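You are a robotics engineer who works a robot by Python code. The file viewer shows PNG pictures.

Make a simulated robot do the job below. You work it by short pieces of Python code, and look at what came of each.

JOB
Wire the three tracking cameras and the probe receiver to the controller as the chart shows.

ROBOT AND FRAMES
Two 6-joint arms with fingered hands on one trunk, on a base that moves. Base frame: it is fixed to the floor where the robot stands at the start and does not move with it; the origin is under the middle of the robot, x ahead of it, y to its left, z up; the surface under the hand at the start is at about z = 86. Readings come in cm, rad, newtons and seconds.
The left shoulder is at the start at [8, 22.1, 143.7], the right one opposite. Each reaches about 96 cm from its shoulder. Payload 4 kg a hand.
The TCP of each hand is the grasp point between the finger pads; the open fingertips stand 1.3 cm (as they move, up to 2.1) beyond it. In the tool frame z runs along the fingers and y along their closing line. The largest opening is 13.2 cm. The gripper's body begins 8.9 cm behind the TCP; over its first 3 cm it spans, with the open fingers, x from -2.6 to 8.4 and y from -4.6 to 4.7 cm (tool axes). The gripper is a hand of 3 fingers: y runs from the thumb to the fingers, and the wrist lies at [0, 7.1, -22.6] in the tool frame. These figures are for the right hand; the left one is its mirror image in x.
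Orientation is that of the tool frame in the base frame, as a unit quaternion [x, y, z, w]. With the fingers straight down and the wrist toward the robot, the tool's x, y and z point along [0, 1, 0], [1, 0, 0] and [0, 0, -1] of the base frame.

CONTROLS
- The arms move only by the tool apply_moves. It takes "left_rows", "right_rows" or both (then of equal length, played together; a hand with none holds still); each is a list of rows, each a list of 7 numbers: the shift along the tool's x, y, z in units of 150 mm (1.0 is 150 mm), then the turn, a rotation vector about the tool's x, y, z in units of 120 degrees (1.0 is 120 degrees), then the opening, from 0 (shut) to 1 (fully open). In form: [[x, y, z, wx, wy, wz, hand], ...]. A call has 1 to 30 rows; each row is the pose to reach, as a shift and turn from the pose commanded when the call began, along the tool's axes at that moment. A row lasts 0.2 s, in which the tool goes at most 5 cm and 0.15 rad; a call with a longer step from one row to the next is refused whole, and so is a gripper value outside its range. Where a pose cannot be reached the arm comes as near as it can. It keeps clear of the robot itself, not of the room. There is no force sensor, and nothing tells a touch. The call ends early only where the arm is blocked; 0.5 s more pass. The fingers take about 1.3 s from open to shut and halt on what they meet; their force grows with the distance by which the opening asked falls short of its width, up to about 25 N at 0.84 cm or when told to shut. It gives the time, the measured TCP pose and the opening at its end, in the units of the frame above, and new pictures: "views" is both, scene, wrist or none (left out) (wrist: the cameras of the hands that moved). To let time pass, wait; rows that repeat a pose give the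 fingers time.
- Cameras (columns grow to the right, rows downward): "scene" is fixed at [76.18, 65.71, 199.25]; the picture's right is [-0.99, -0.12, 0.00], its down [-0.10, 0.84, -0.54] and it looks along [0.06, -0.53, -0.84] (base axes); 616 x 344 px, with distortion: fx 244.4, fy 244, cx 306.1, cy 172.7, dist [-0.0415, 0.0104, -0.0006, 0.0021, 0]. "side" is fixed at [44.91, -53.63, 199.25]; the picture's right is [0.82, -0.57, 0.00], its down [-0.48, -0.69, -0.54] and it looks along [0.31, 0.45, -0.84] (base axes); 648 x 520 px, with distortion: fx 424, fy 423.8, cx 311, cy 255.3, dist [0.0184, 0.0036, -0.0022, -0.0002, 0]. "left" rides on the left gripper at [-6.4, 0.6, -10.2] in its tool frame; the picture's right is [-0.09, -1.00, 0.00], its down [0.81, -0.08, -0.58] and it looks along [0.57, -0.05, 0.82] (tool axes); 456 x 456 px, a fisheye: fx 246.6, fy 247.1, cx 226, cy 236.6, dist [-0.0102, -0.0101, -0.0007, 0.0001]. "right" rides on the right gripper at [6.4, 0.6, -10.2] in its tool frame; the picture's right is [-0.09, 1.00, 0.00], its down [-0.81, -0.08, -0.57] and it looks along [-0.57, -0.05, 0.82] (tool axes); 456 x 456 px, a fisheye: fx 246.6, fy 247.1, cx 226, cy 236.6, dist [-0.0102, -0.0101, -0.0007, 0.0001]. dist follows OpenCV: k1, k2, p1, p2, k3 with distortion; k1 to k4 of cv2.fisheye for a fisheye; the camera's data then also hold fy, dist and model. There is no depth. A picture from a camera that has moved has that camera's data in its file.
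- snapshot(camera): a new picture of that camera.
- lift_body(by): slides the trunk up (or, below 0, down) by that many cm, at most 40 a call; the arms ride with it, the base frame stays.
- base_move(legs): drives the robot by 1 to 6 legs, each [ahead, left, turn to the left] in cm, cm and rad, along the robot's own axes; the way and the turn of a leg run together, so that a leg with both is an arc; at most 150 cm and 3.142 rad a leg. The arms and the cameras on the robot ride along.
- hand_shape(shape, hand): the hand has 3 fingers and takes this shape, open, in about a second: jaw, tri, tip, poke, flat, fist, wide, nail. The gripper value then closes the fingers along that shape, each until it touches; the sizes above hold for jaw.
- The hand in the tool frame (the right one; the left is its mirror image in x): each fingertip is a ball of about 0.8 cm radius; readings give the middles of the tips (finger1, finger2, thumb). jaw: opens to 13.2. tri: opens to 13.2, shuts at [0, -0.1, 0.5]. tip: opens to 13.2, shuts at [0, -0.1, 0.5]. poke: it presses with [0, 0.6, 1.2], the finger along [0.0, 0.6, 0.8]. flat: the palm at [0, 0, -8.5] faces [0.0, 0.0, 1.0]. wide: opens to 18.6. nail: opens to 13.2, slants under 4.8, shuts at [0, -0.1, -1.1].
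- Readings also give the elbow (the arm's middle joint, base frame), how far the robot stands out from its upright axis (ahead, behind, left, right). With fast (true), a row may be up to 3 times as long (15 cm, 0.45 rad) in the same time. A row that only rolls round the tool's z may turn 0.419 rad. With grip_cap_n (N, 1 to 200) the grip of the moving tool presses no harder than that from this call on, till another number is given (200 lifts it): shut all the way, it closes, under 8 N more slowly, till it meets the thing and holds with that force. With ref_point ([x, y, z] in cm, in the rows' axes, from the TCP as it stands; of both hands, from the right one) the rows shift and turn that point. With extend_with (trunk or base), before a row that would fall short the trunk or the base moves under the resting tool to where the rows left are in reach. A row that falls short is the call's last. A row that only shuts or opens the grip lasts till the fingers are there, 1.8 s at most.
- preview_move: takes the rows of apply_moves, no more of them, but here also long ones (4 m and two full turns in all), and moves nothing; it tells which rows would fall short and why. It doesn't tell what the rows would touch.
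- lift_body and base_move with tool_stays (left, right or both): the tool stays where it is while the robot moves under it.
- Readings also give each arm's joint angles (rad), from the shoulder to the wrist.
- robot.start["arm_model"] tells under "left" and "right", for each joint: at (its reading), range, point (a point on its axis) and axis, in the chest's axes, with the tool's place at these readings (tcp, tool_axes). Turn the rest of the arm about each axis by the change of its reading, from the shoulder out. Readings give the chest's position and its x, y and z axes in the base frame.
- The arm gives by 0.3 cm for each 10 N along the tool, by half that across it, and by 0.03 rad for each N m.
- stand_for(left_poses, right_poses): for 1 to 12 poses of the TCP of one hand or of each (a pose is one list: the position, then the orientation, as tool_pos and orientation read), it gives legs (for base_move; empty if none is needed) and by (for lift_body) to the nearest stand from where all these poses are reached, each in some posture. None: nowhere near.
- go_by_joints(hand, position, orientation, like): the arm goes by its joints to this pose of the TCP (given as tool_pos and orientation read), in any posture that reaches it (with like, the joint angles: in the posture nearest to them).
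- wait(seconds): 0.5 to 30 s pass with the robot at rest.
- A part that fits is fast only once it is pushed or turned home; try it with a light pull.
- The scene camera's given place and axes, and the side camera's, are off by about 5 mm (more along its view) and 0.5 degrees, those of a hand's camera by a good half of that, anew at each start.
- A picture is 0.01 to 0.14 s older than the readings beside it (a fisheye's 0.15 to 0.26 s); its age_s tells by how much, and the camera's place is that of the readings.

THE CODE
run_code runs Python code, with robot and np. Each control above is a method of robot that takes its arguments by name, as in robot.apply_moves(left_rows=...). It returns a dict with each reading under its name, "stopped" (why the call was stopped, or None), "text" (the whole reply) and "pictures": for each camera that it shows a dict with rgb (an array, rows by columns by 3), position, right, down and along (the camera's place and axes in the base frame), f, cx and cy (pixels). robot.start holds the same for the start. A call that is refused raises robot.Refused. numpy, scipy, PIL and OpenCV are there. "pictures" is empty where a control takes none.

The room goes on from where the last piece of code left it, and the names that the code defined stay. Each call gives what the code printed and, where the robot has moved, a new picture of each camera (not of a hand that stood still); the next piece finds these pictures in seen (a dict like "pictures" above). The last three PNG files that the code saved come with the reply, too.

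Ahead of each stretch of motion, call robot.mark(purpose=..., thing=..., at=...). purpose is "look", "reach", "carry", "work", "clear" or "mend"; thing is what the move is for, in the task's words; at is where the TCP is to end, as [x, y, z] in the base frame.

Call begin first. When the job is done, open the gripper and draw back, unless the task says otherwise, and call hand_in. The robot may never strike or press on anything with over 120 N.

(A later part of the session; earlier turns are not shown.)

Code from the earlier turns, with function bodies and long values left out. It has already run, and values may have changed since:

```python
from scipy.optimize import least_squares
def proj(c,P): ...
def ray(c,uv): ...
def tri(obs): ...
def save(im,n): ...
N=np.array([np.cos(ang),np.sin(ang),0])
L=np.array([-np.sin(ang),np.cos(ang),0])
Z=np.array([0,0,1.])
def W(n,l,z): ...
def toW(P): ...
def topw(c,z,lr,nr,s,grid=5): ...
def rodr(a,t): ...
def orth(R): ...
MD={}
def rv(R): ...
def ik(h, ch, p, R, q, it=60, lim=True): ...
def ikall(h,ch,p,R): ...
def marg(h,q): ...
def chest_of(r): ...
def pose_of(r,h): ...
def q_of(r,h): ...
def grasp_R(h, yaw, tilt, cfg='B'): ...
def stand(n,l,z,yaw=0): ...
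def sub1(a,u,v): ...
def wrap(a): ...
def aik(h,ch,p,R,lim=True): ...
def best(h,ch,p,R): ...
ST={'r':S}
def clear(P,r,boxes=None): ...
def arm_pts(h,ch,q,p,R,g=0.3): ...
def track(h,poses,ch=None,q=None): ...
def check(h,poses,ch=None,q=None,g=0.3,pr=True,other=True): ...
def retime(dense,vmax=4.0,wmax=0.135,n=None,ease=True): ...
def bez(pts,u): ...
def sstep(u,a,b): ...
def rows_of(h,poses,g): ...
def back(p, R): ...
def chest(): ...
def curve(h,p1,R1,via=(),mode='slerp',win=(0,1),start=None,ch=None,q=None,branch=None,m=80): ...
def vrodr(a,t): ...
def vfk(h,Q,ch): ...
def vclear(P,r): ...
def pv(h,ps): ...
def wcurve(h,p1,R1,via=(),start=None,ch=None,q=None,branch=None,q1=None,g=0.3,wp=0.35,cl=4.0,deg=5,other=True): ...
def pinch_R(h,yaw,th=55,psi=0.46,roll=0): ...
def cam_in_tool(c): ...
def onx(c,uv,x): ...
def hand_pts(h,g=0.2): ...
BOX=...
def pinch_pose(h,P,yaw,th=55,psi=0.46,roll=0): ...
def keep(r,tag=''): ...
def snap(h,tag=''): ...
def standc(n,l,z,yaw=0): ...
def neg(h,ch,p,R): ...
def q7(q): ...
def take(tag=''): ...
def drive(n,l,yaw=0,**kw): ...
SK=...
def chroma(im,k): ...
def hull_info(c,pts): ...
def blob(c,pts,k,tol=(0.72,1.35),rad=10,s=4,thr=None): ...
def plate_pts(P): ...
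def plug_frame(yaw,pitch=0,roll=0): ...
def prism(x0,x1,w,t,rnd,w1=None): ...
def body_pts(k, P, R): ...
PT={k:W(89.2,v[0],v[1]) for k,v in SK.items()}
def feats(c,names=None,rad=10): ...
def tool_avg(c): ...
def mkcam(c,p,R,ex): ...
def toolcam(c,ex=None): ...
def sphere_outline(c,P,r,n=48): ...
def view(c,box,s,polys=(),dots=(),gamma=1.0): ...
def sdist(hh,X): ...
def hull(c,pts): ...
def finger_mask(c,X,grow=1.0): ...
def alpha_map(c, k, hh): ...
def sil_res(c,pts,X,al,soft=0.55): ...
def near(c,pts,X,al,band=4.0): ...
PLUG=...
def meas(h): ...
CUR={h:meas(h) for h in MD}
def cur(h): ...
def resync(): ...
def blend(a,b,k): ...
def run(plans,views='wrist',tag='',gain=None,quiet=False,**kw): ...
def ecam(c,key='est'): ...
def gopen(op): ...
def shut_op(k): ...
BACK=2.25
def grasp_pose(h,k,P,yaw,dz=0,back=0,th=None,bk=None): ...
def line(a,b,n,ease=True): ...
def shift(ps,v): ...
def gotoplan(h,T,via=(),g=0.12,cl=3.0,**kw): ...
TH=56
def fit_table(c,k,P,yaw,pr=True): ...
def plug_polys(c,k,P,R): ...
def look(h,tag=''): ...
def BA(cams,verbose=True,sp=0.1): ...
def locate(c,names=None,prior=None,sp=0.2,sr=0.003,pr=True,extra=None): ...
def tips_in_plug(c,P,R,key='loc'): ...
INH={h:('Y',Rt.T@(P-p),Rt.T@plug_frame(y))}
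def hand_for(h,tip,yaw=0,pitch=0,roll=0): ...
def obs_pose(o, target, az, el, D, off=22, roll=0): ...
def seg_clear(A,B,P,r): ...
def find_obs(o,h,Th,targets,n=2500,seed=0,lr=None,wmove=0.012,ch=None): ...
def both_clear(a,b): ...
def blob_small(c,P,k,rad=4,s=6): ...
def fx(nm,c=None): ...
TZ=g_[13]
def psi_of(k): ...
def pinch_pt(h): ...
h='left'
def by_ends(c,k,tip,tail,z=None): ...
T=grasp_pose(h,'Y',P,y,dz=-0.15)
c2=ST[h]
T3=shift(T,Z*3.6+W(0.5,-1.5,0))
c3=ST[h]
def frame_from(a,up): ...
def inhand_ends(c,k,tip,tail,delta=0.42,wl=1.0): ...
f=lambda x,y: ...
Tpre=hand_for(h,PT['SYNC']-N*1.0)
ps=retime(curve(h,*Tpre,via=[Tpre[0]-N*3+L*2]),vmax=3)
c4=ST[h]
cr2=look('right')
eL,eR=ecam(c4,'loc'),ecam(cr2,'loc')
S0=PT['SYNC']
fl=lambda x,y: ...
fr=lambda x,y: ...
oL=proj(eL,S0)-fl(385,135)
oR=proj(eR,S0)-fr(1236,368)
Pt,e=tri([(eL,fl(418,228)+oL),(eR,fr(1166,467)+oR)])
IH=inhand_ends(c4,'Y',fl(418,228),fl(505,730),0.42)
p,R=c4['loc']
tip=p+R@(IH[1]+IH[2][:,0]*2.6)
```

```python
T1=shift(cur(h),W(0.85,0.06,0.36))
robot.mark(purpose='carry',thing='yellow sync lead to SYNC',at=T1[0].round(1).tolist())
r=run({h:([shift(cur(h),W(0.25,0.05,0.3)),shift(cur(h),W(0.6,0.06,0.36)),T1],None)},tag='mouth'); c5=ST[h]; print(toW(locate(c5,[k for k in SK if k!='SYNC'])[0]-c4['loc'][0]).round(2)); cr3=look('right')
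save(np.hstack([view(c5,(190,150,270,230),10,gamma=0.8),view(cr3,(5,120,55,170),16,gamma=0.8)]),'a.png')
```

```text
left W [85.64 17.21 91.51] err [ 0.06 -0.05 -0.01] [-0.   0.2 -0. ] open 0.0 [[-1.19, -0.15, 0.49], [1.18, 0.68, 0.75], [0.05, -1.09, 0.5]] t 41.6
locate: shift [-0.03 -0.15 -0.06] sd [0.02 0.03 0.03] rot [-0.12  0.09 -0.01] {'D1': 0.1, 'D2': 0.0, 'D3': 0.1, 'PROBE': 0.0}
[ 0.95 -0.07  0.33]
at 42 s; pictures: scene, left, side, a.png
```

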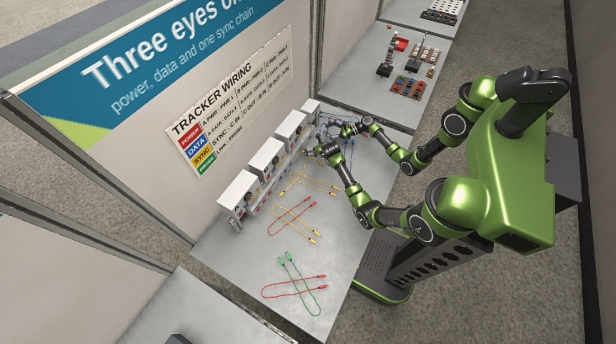

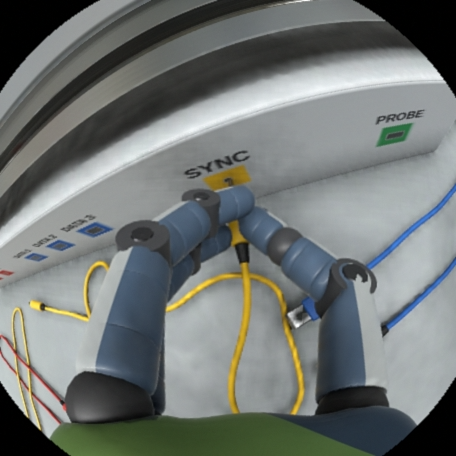

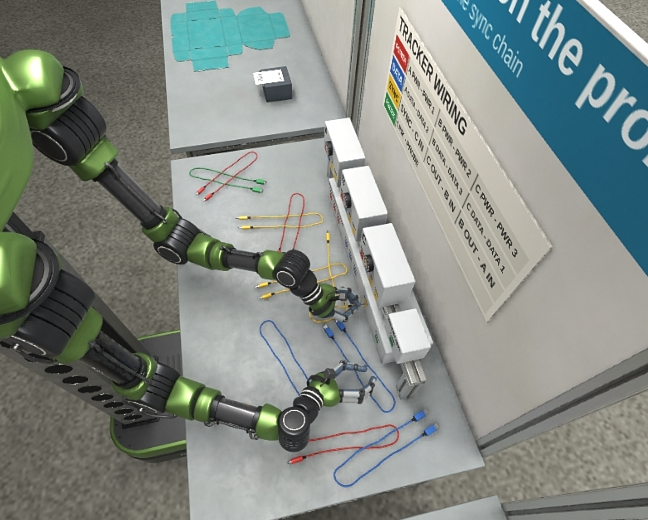

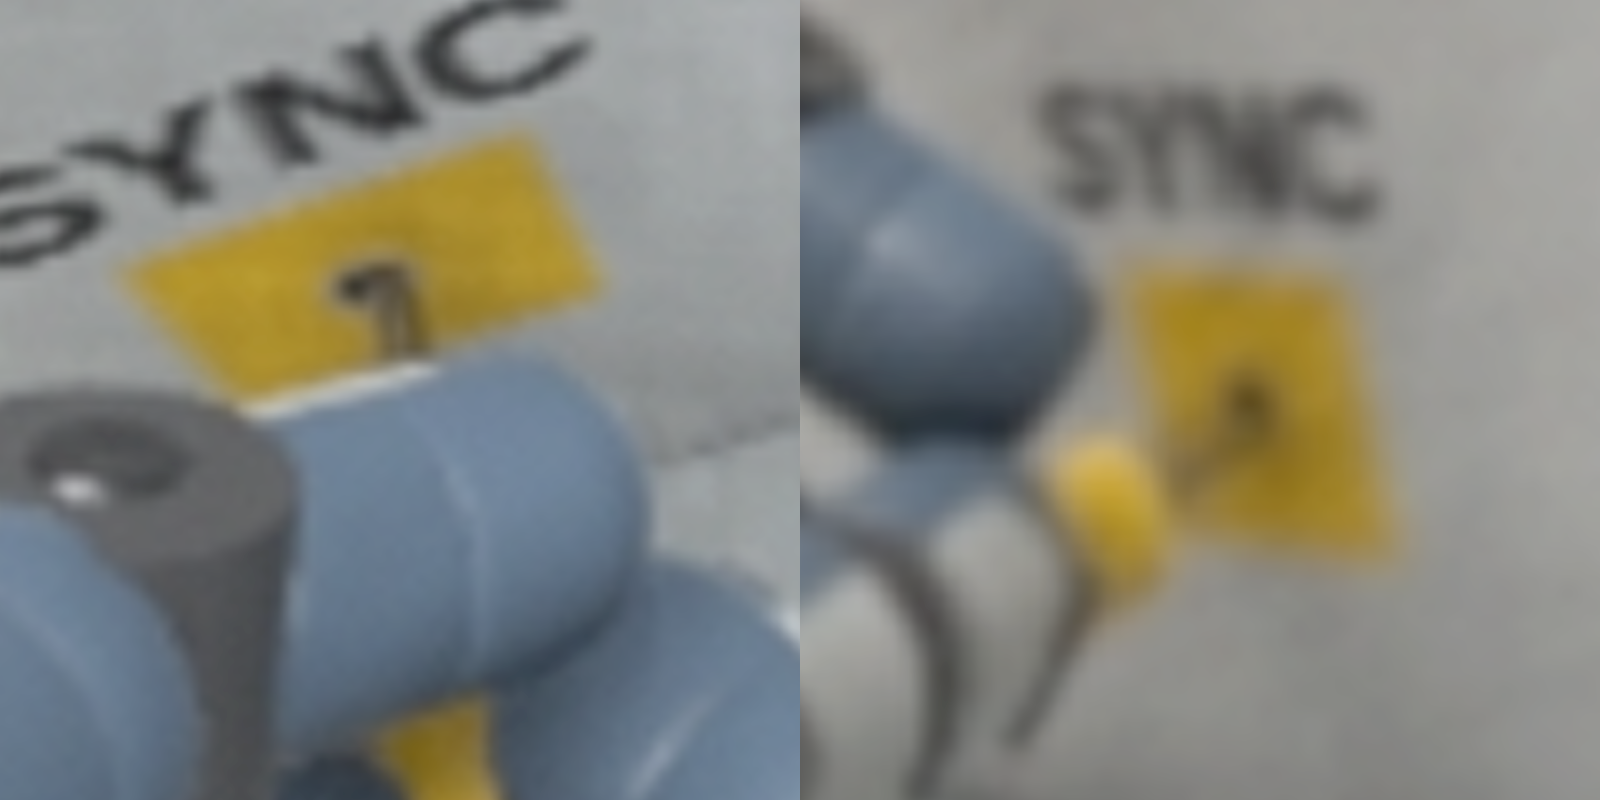

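```python
T0=cur(h); ps=[shift(T0,W(x,0.14,0.03)) for x in (0.05,0.3,0.6,0.9,1.2,1.45,1.55)]
robot.mark(purpose='work',thing='yellow sync plug into SYNC',at=ps[-1][0].round(1).tolist())
r=run({h:(ps,None)},tag='push'); c6=ST[h]; print(toW(locate(c6,[k for k in SK if k!='SYNC'])[0]-c5['loc'][0]).round(2)); cr4=look('right')
save(np.hstack([view(c6,(170,160,290,280),6.67,gamma=0.8)[:800],view(cr4,(5,120,55,170),16,gamma=0.8)]),'a.png')
```

```text
left W [87.06 17.41 91.54] err [-0.08  0.01 -0.01] [-0.1  0.  -0.1] open 0.0 [[-1.19, 0.19, 0.38], [1.2, 0.2, 0.39], [0.02, -0.76, 0.28]] t 43.8
locate: shift [-0.04 -0.17 -0.07] sd [0.02 0.04 0.03] rot [-0.01  0.02  0.09] {'D1': 0.2, 'D2': 0.2, 'D3': 0.4, 'PROBE': 0.0}
[1.54 0.12 0.02]
at 44 s; pictures: scene, left, side, a.png
```

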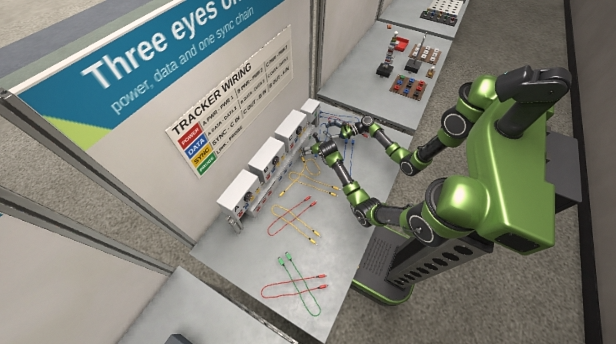

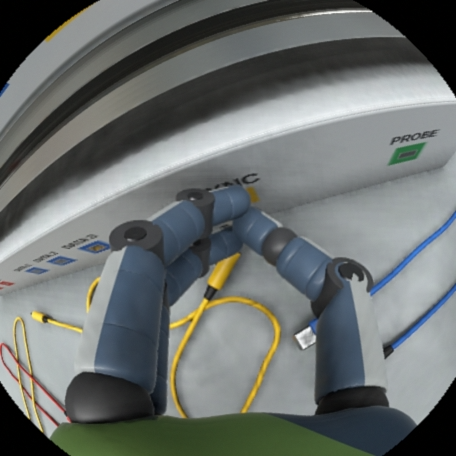

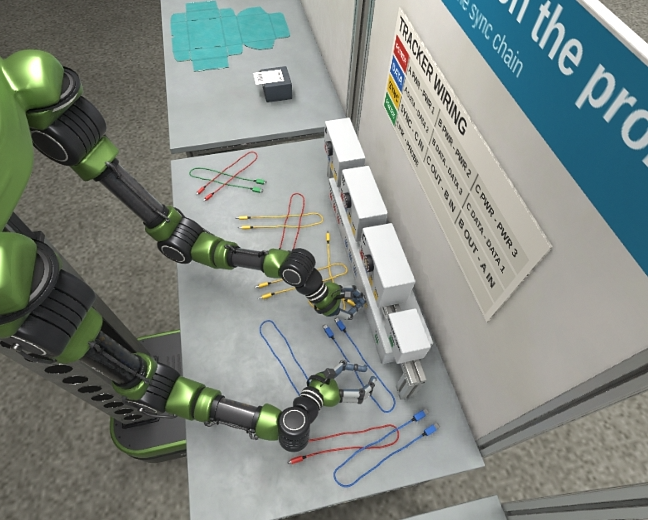

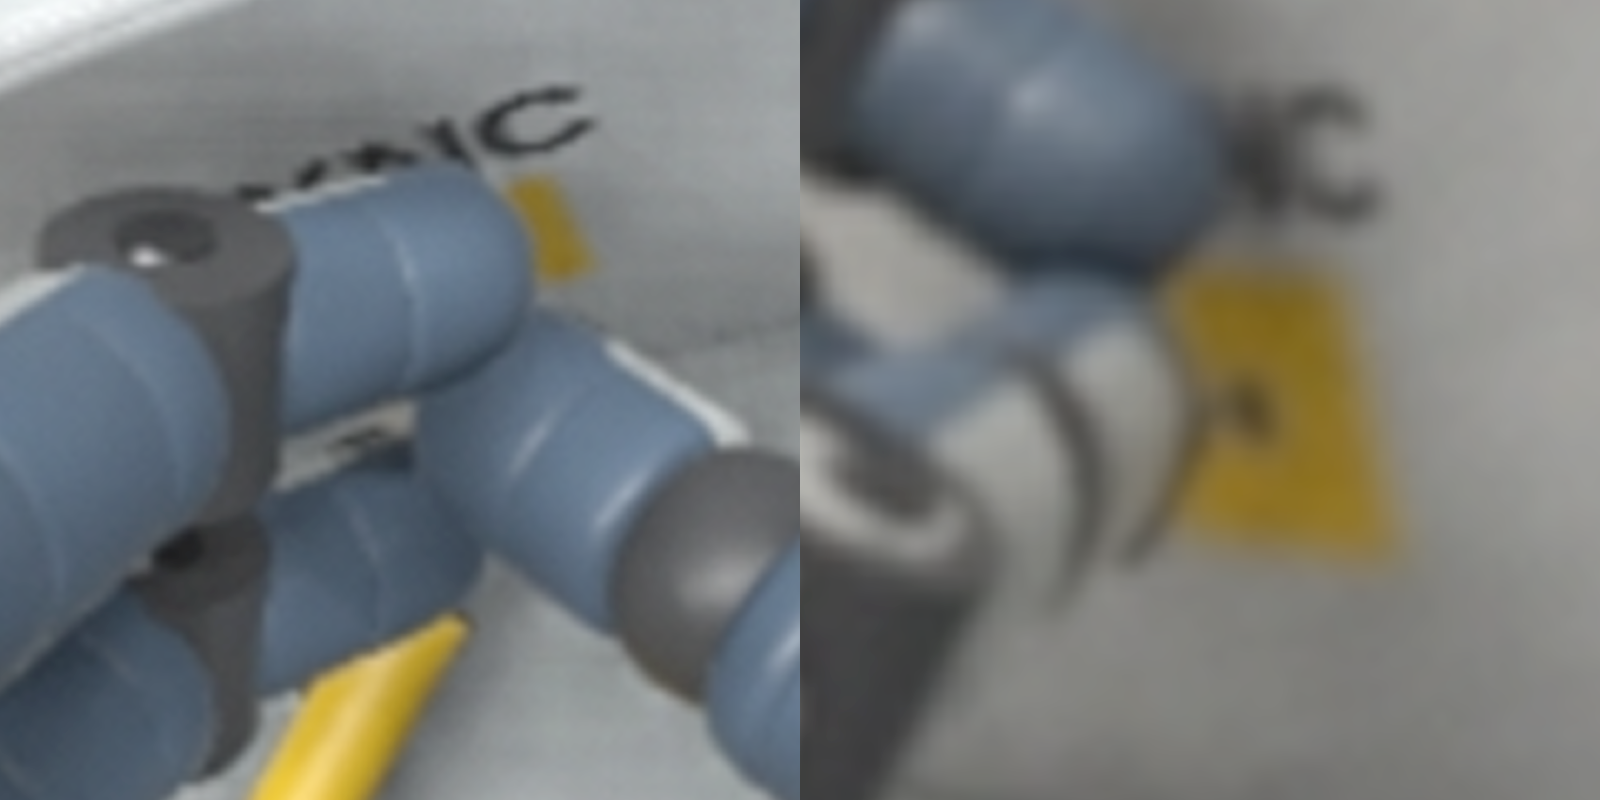

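```python
take('drop2'); e6=ecam(c6,'loc')
save(np.hstack([topw(e6,TZ+0.55,(26,10),(90,76),50,1),topw(ecam(cr4,'est'),TZ+0.55,(26,10),(90,76),50,1)]),'a.png')
```

```text
at 44 s; pictures: a.png
```

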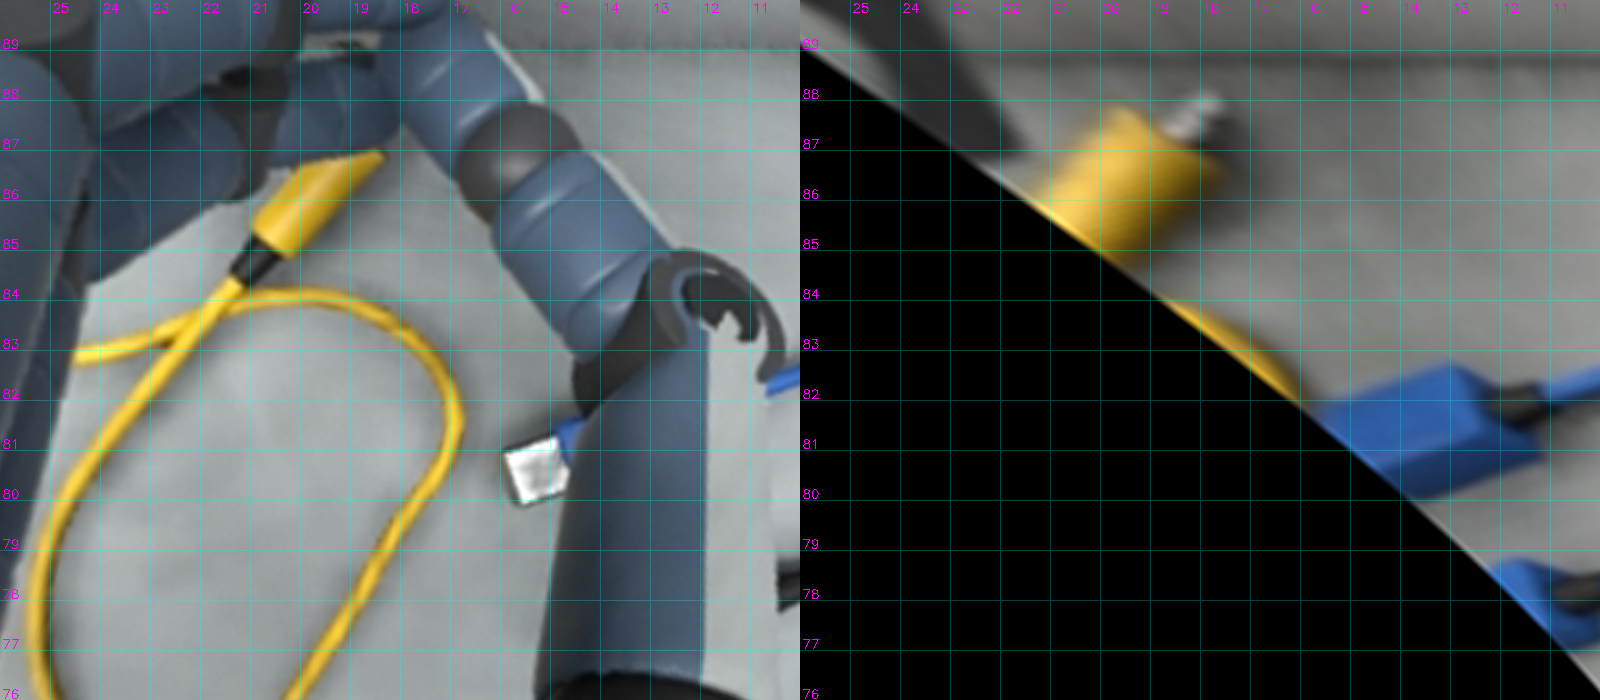

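```python
def grip_frame(h,k,th):
    # plug axes (forward,left,up) in the tool frame and pinch point, from the tips as they stand when loaded
    sg=1 if h=='left' else -1; D=PLUG[k]['w']+1.25; ys=np.sqrt(D*D-1.15**2-0.25**2)
    F=np.array([1.18*sg,ys/2-0.05,0.75]); T=np.array([0.03*sg,-ys/2-0.05,0.5]); s=(F-T)/np.linalg.norm(F-T)*sg
    z=np.array([0,0,1.])-s*s[2]; z/=np.linalg.norm(z); e=np.cross(z,s); t=np.radians(th)
    a=np.sin(t)*z+np.cos(t)*e; Rp=np.stack([a,s,np.cross(a,s)],1)
    return Rp@rodr(np.array([1.,0,0]),np.radians(1.5)*sg),(F+T)/2
def grasp_pose(h,k,P,yaw,dz=0,back=0,th=None,bk=None):
    Rp,M=grip_frame(h,k,th or TH); Rw=plug_frame(yaw); Q=P+Rw[:,0]*(PLUG[k]['Lb']/2-(bk or BACK)-back); Q=np.array([Q[0],Q[1],TZ+0.825+dz]); R=Rw@Rp.T
    return Q-R@M,R
for hh in MD:
    Rp,M=grip_frame(hh,'Y',50); hp,hr=hand_pts(hh,0.03); Q=(hp-M)@Rp; print(hh,np.c_[Q,Q[:,2]+0.825-hr][[0,1,6,7,12,13,14,15,20]].round(2).tolist())
TH=49; P=W(86.15,19.6,TZ+0.55); y=-43; CUR[h]=c6['loc']
Tp=grasp_pose(h,'Y',P,y,dz=2.2,back=0.6); ps=retime(curve(h,*Tp,via=[cur(h)[0]+W(-3.5,1,1)]),vmax=2); check(h,ps,g=0.12); check(h,[grasp_pose(h,'Y',P,y)],g=0.12)
hp,hr=hand_pts(h,0.12); Tg=grasp_pose(h,'Y',P,y); print(clear(hp@Tg[1].T+Tg[0],hr,BOX[:-1]))
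```

```text
left [[-0.23, 1.24, 0.2, 0.19], [-0.98, 2.35, 1.7, 1.68], [1.21, 0.1, 1.75, 1.74], [0.46, 1.21, 3.25, 3.23], [-0.03, -1.19, 0.1, 0.09], [-1.59, -2.31, 0.72, 0.69], [-2.86, -3.58, 0.97, 0.8], [-4.09, -4.8, 1.22, 0.94], [-4.34, -3.76, 12.12, 10.85]]
right [[1.21, -0.1, 1.75, 1.74], [0.46, -1.21, 3.25, 3.23], [-0.23, -1.24, 0.2, 0.19], [-0.98, -2.35, 1.7, 1.68], [-0.03, 1.19, 0.1, 0.09], [-1.59, 2.31, 0.72, 0.69], [-2.86, 3.58, 0.97, 0.8], [-4.09, 4.8, 1.22, 0.94], [-4.34, 3.76, 12.12, 10.85]]
left {'n': 8, 'marg': np.float64(0.42), 'at': 7, 'jstep': np.float64(0.15), 'clear': (0.3, 0, 6), 'cat': 0, 'other': np.float64(10.0), 'qend': [-0.31, 0.42, 1.39, 0.67, -1.59, 0.52]}
left {'n': 1, 'marg': np.float64(0.48), 'at': 0, 'jstep': np.float64(0.9), 'clear': (-0.0, 8, 12), 'cat': 0, 'other': np.float64(16.0), 'qend': [-0.32, 0.43, 1.31, 0.67, -1.53, 0.48]}
(1.2, 0, 7)
at 44 s; pictures: none, as the robot has not moved
```

```python
robot.mark(purpose='mend',thing='yellow sync lead',at=Tg[0].round(1).tolist())
n=len(ps); r=run({h:(ps,np.interp(np.arange(n),[0,1,n],[0,0.115,0.115]))},tag='pre3',grip_cap_n=200)
c1=ST[h]; CUR[h]=locate(c1,list(SK)); c=ecam(c1,'loc'); P,y=fit_table(c,'Y',P,y); print(toW(P))
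save(view(c,(170,140,320,290),5,plug_polys(c,'Y',P,plug_frame(y)),gamma=0.8),'a.png')
```

```text
left W [84.83 20.68 90.09] err [0.   0.25 0.11] [ 0.2 -0.1 -0.1] open 1.45 [[-1.17, 1.68, 0.55], [1.23, 1.59, 0.49], [-0.01, -1.69, 0.46]] t 45.9
locate: shift [0.06 0.   0.08] sd [0.05 0.03 0.06] rot [-0.11 -0.04  0.2 ] {'SYNC': 0.3, 'PROBE': 0.5}
plug moved by [0.07 0.19] yaw -41.8 rms 0.125 850
[86.22141881 19.78519514 86.69036042]
at 46 s; pictures: scene, left, side, a.png
```

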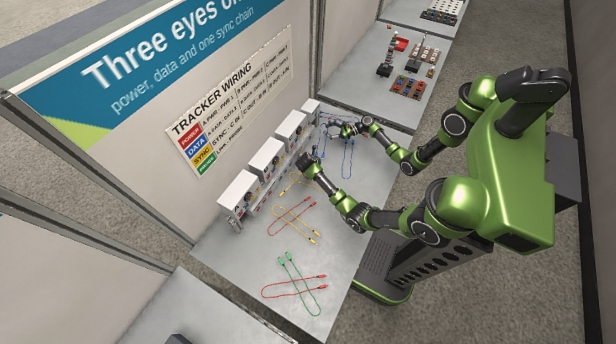

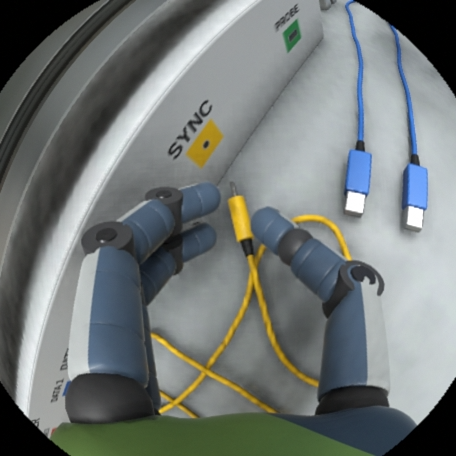

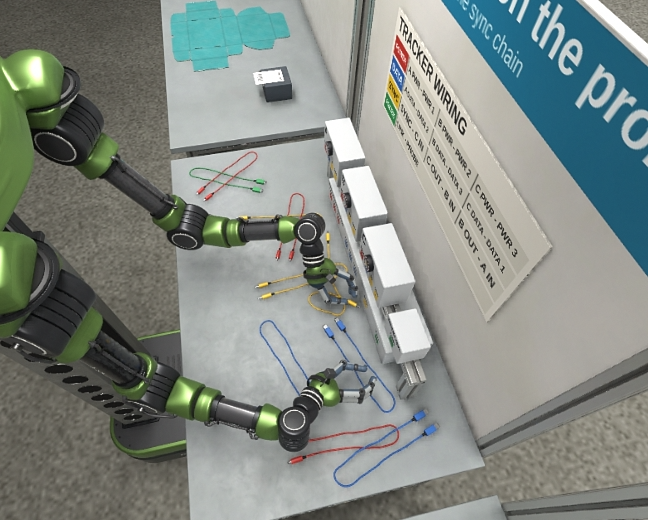

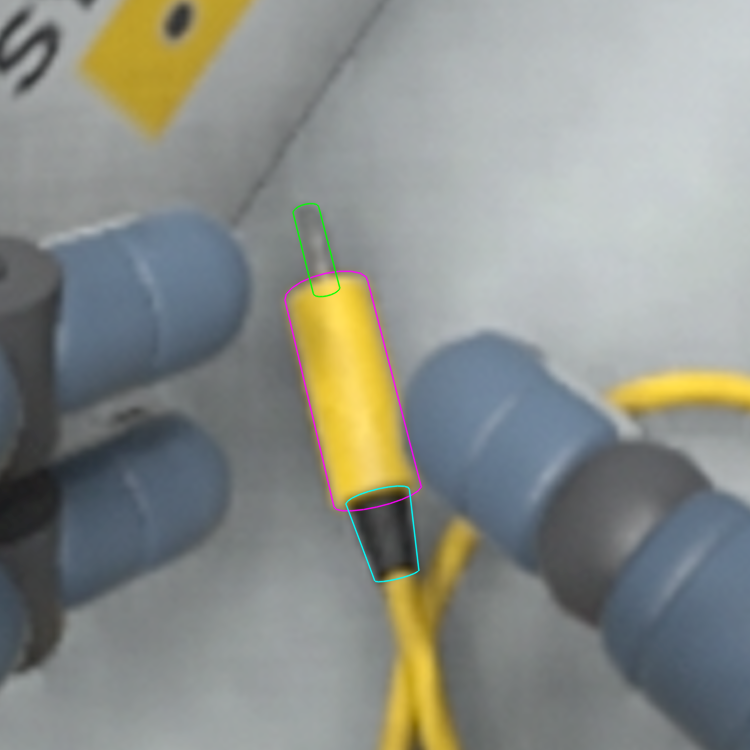

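```python
T=grasp_pose(h,'Y',P,y,dz=0.0,bk=2.2)
ps=line(cur(h),T,4)+[shift(T,-Z*0.15),shift(T,-Z*0.3),shift(T,-Z*0.4),shift(T,-Z*0.4),shift(T,-Z*0.4)]
r=run({h:(ps,[0.115]*4+[0]*5)},tag='closed3'); c2=ST[h]; locate(c2,list(SK)); print(tips_in_plug(c2,P,plug_frame(y)).round(2)); cr5=look('right')
e=ecam(c2,'loc'); save(np.hstack([view(e,(170,150,300,280),6,plug_polys(e,'Y',P,plug_frame(y)),gamma=0.8),view(cr5,(0,140,65,205),12,gamma=0.7)]),'a.png')
```

```text
left W [85.41 20.37 87.65] err [0.05 0.21 0.27] [ 0.1 -0.1 -0.4] open 0.01 [[-1.22, 0.01, 0.25], [1.27, 1.0, 0.61], [-0.01, -0.52, 0.27]] t 48.0
locate: shift [ 0.07 -0.01  0.23] sd [0.03 0.02 0.03] rot [ 0.1  -0.06 -0.12] {'D1': 0.4, 'D2': 0.9, 'SYNC': 0.1}
[[ 0.11 -0.8   1.53]
 [-0.89  1.28  0.12]
 [-0.75 -0.69  0.53]]
at 48 s; pictures: scene, left, side, a.png
```

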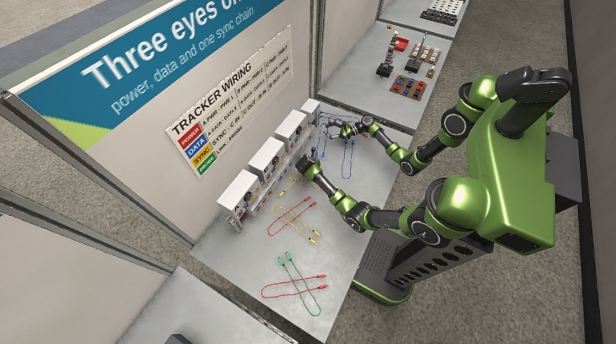

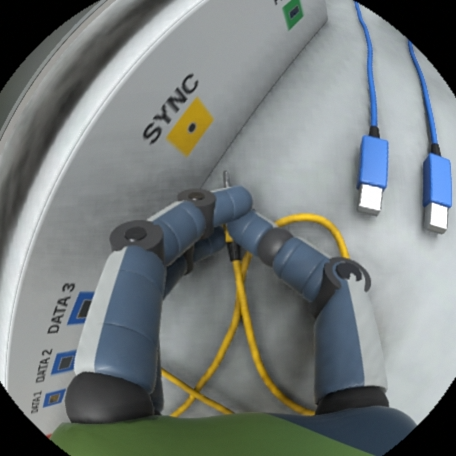

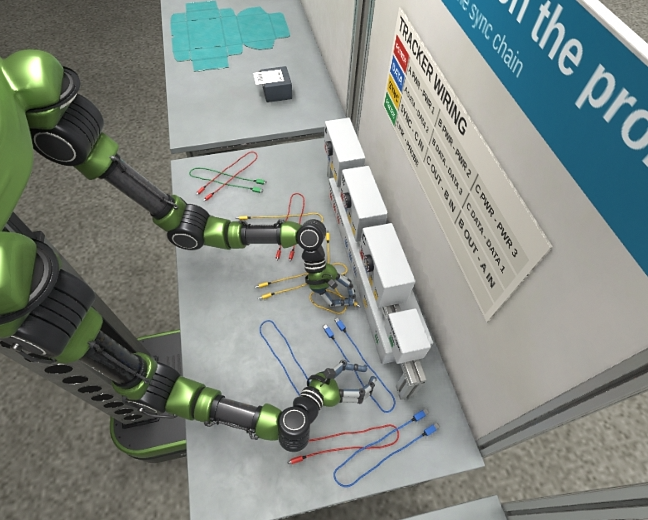

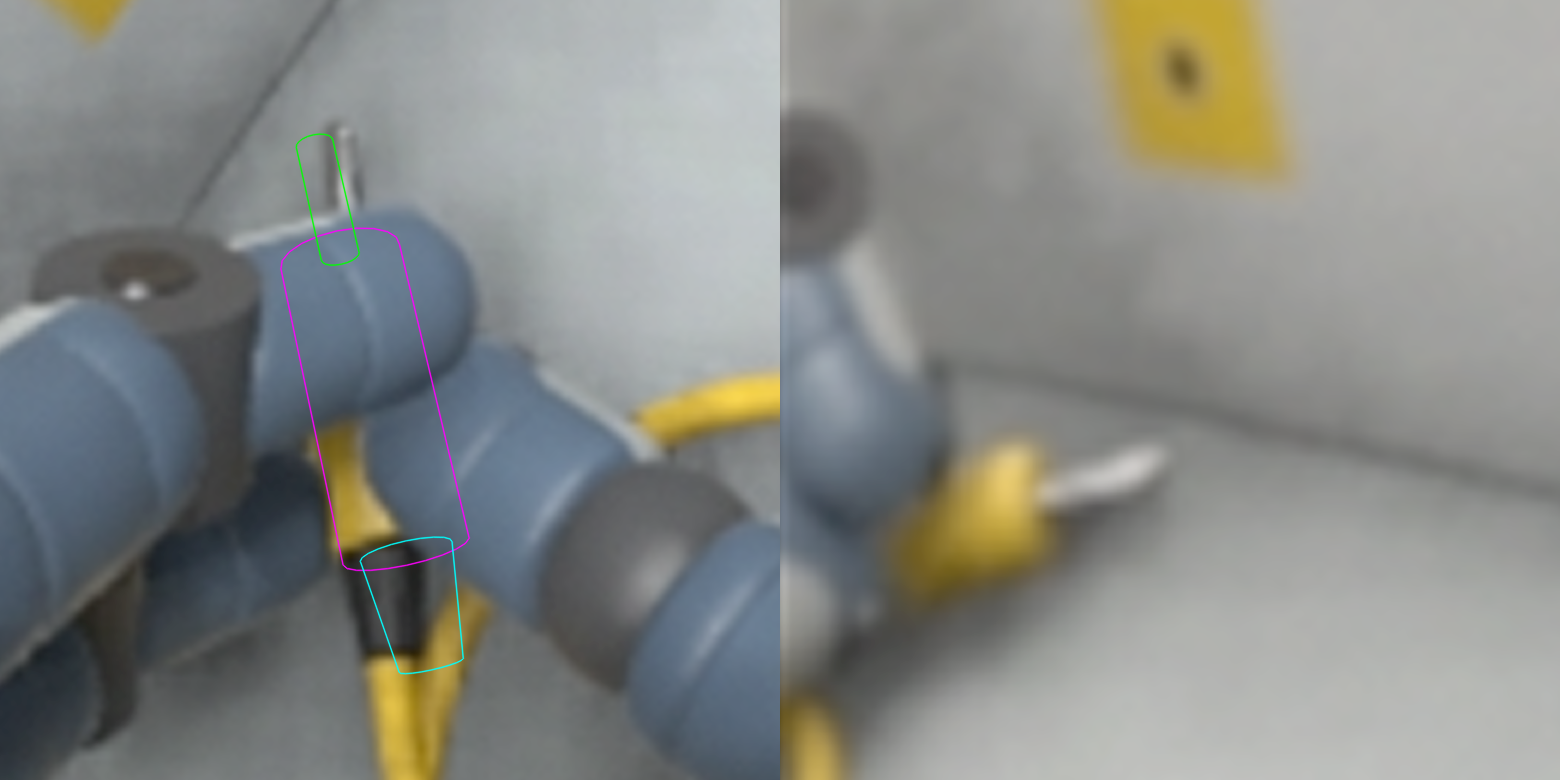

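```python
ims=[]
for cL,cR,box in ((c4,cr2,(0,125,50,175)),(c5,cr3,(0,125,50,175))):
    cR['est']=cur('right'); locate(cR,list(SK),pr=False); eR=ecam(cR,'loc'); p,R=cL['loc']; tp=cL['tips']@R.T+p
    ims.append(view(eR,box,16,plug_polys(eR,'Y',p+R@IH[1],R@IH[2]),dots=[(sphere_outline(eR,q,rr),col) for q,rr,col in zip(tp,(0.78,0.78,0.87),((255,0,0),(0,255,255),(255,255,0)))],gamma=0.7))
save(np.hstack(ims),'a.png')
```

```text
at 48 s; pictures: a.png
```

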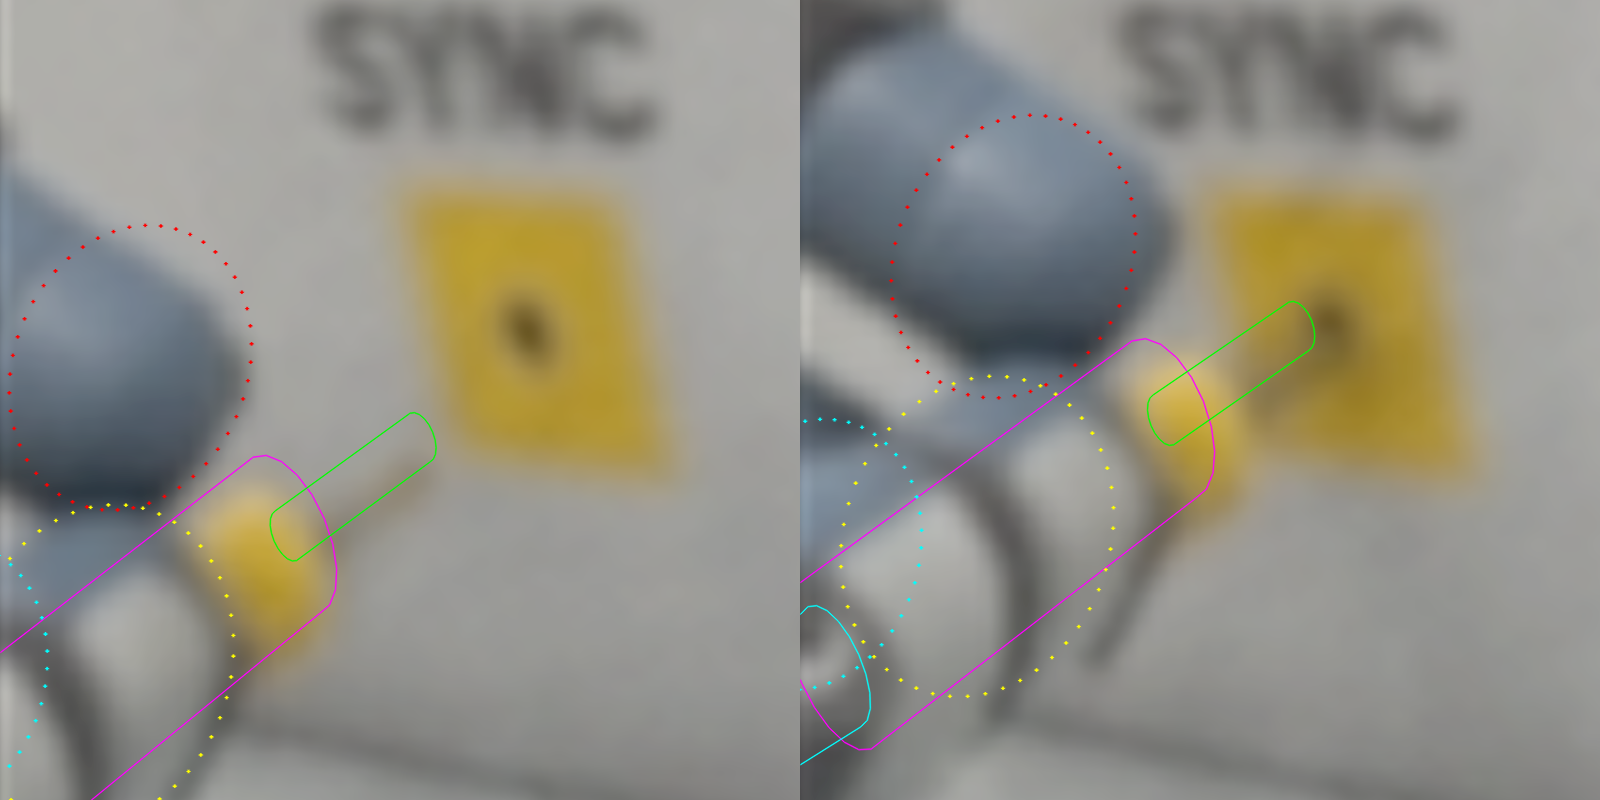

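```python
T3=shift(T,Z*1.2+W(-0.4,0,0))
r=run({h:(line(cur(h),T3,3),None)},tag='lift3'); c3=ST[h]; locate(c3,list(SK)); cr6=look('right')
save(np.hstack([view(c3,(170,150,300,280),6,gamma=0.8),view(cr6,(0,130,65,195),12,gamma=0.7)]),'a.png')
```

```text
left W [85.02 20.39 89.02] err [0.06 0.24 0.04] [ 0.2  0.  -0.3] open 0.01 [[-1.26, 0.15, 0.38], [1.2, 0.25, 0.23], [0.02, -0.22, 0.12]] t 49.4
locate: shift [ 0.06  0.08 -0.13] sd [0.02 0.03 0.03] rot [-0.15  0.02 -0.17] {'P3': 0.5, 'SYNC': 0.6, 'PROBE': 0.3}
at 49 s; pictures: scene, left, side, a.png
```

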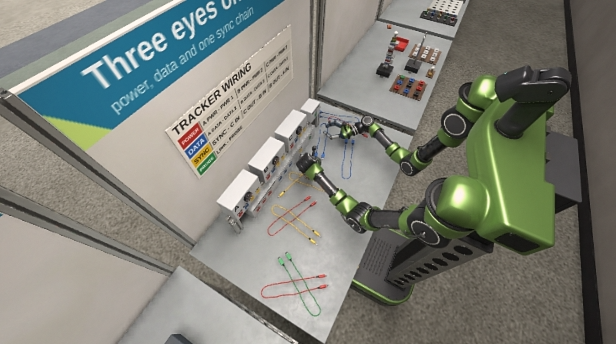

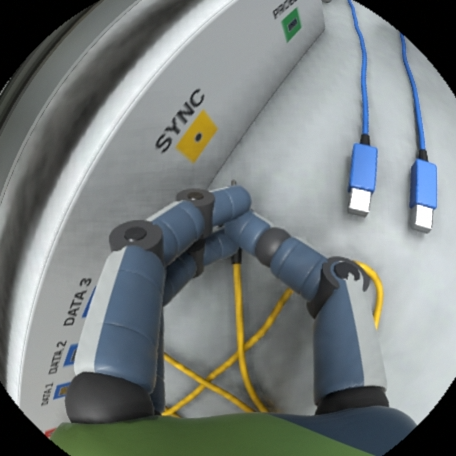

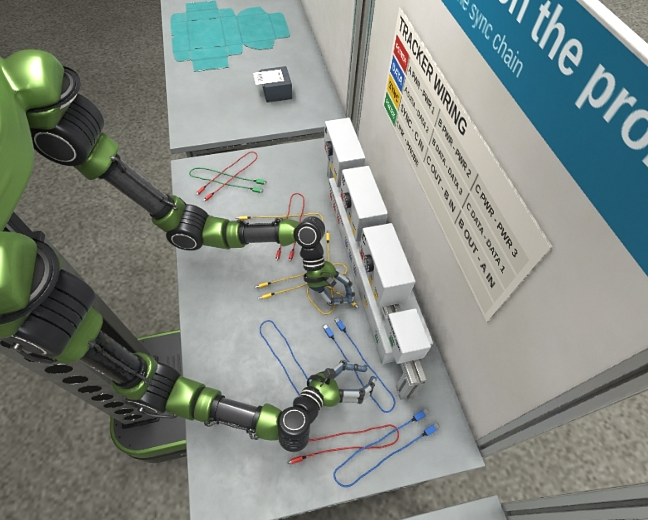

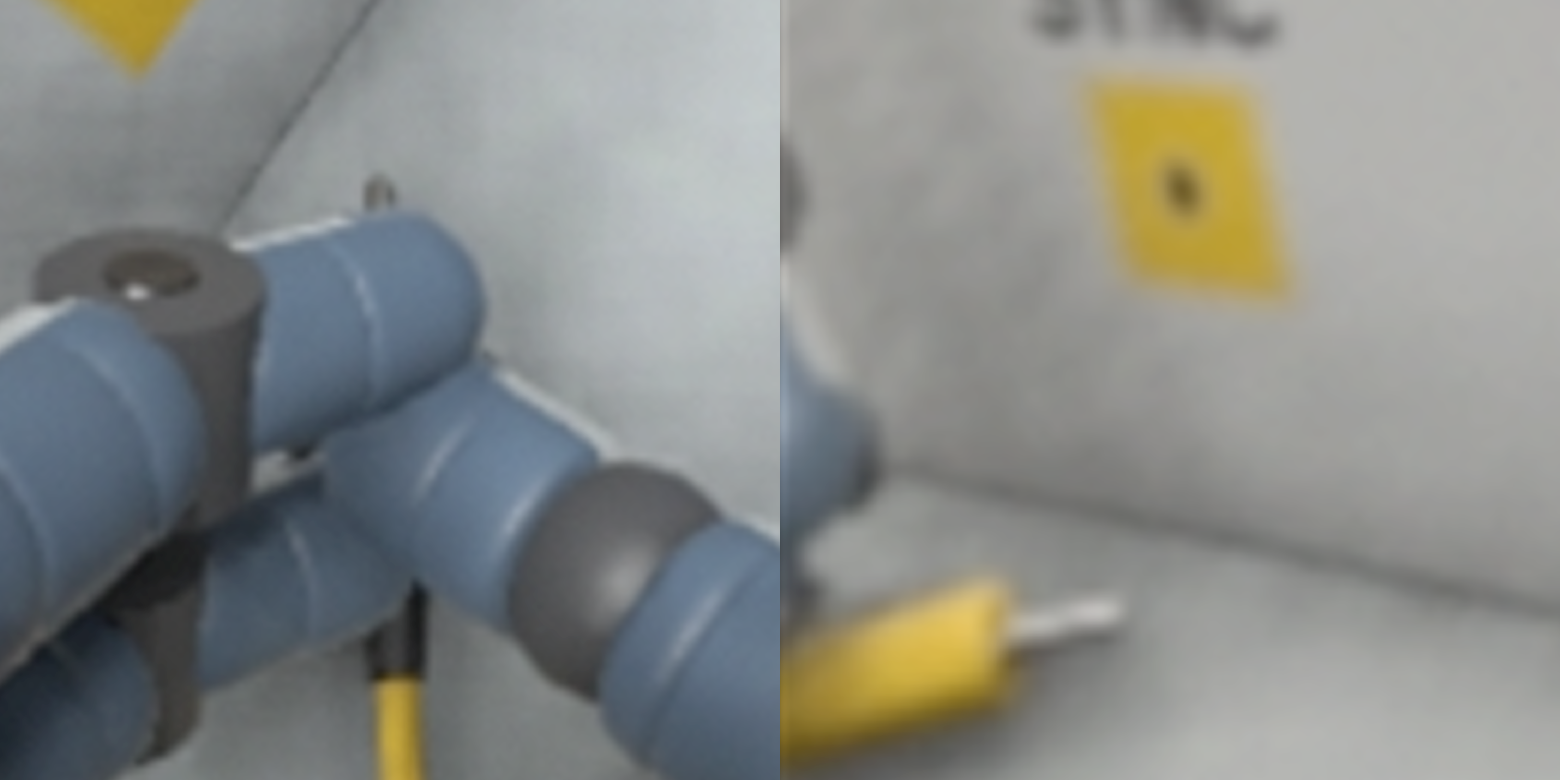

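```python
CUR[h]=c3['loc']; e=ecam(c3,'loc'); f=lambda x,y:np.array([170+x/6,150+y/6])
P,y=by_ends(e,'Y',f(378,175),f(400,682))
TH=54; T=grasp_pose(h,'Y',P,y,dz=0.0,bk=2.2); Tp=grasp_pose(h,'Y',P,y,dz=1.3,bk=2.2,back=0.2); hp,hr=hand_pts(h,0.12); print(clear(hp@T[1].T+T[0],hr,BOX[:-1]))
robot.mark(purpose='mend',thing='yellow sync lead',at=T[0].round(1).tolist())
ps=line(cur(h),Tp,4)+[Tp]+line(Tp,T,3)+[shift(T,-Z*0.1),shift(T,-Z*0.2),shift(T,-Z*0.25),shift(T,-Z*0.25)]
r=run({h:(ps,[0.11]*8+[0]*4)},tag='closed4',grip_cap_n=3); c2=ST[h]; locate(c2,list(SK)); print(tips_in_plug(c2,P,plug_frame(y)).round(2)); cr5=look('right')
e=ecam(c2,'loc'); save(np.hstack([view(e,(170,150,300,280),6,plug_polys(e,'Y',P,plug_frame(y)),gamma=0.8),view(cr5,(0,140,65,205),12,gamma=0.7)]),'a.png')
```

```text
length 5.08 expected 5.0 mid [86.04 19.97 86.69] yaw -52.1
(1.2, 0, 1)
left W [85.01 20.78 87.65] err [-0.2   0.24  0.14] [ 0.4 -0.1 -0.3] open 0.03 [[-1.15, 0.52, 0.37], [1.18, 1.13, 0.62], [0.02, -0.87, 0.41]] t 52.3
locate: shift [-0.11  0.08  0.08] sd [0.05 0.03 0.05] rot [ 0.24 -0.05 -0.2 ] {'SYNC': 0.1, 'PROBE': 0.1}
[[-0.04 -0.39  1.7 ]
 [-1.    1.27  0.23]
 [-0.96 -1.05  0.28]]
at 52 s; pictures: scene, left, side, a.png
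```

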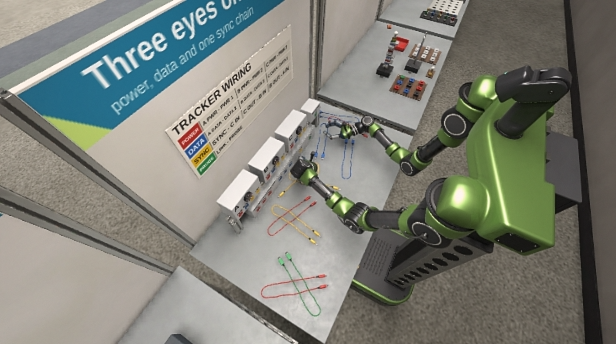

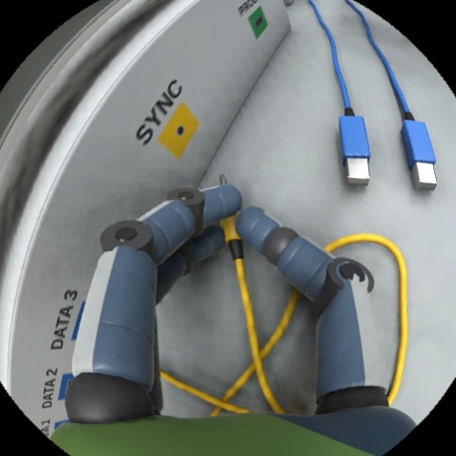

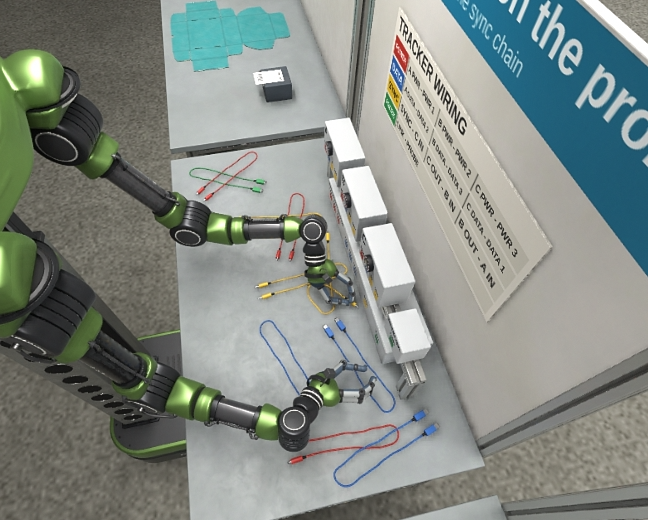

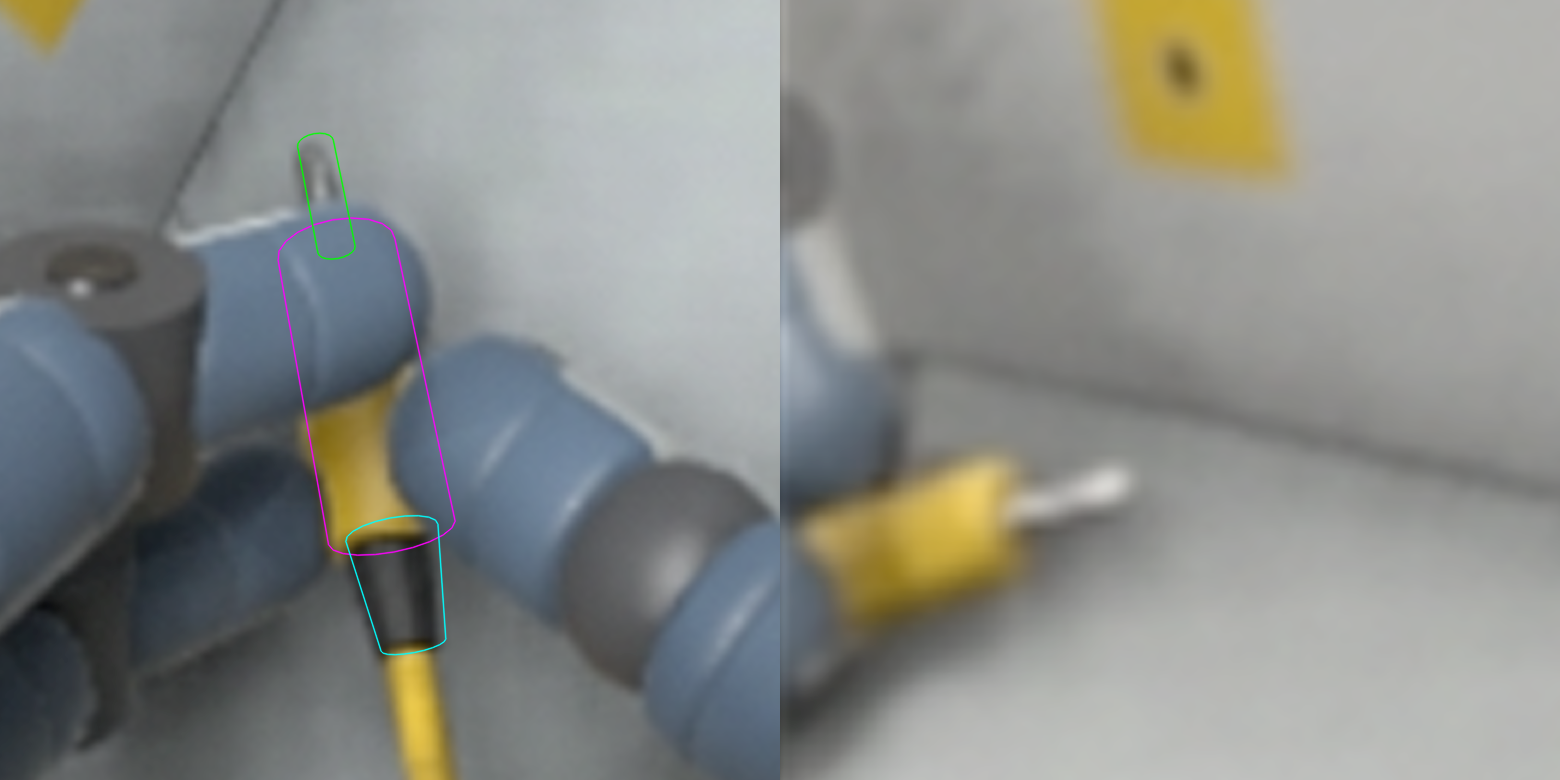

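```python
INH[h]=inhand_ends(c2,'Y',f(313,142),f(412,650),0.3)
Tpre=hand_for(h,PT['SYNC']-N*1.0+Z*0.1); Tup=shift(T,Z*1.6+W(-0.5,0,0))
d=curve(h,*Tup,m=10)+curve(h,*Tpre,start=Tup,via=[Tup[0]+W(-1.5,-0.5,2),Tpre[0]-N*1.5])[1:]; ps=retime(d,vmax=0.8,wmax=0.1); check(h,ps,g=0.03)
robot.mark(purpose='carry',thing='yellow sync lead to SYNC',at=Tpre[0].round(1).tolist())
r=run({h:(ps,None)},tag='preSYNC4'); c4=ST[h]; locate(c4,list(SK)); cr2=look('right')
def show2(cL,cR,boxL=(170,145,300,275),boxR=(0,120,60,180)):
    save(np.hstack([view(cL,boxL,780/(boxL[2]-boxL[0]),gamma=0.8)[:780],view(cR,boxR,780/(boxR[2]-boxR[0]),gamma=0.7)[:780]]),'a.png')
show2(c4,cr2)
```

```text
len 5.0 yaw -4.5 pitch 2.1 tips [[0.04, -0.32, 1.74], [-0.98, 1.25, 0.21], [-0.92, -1.06, 0.38]]
left {'n': 15, 'marg': np.float64(0.4), 'at': 3, 'jstep': np.float64(0.12), 'clear': (0.2, 8, 12), 'cat': 0, 'other': np.float64(9.2), 'qend': [-0.59, 0.36, 1.47, 0.21, -1.09, 1.44]}
left W [84.57 16.99 91.08] err [-0.02  0.01  0.15] [ 0.4 -0.  -0.1] open 0.0 [[-1.15, 0.52, 0.37], [1.18, 0.49, 0.42], [-0.02, -0.6, 0.32]] t 55.6
locate: shift [-0.04 -0.08  0.13] sd [0.02 0.02 0.03] rot [ 0.36 -0.01 -0.45] {'D1': 0.2, 'D2': 0.1, 'D3': 0.2, 'SYNC': 0.1, 'PROBE': 0.2}
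at 56 s; pictures: scene, left, side, a.png
```

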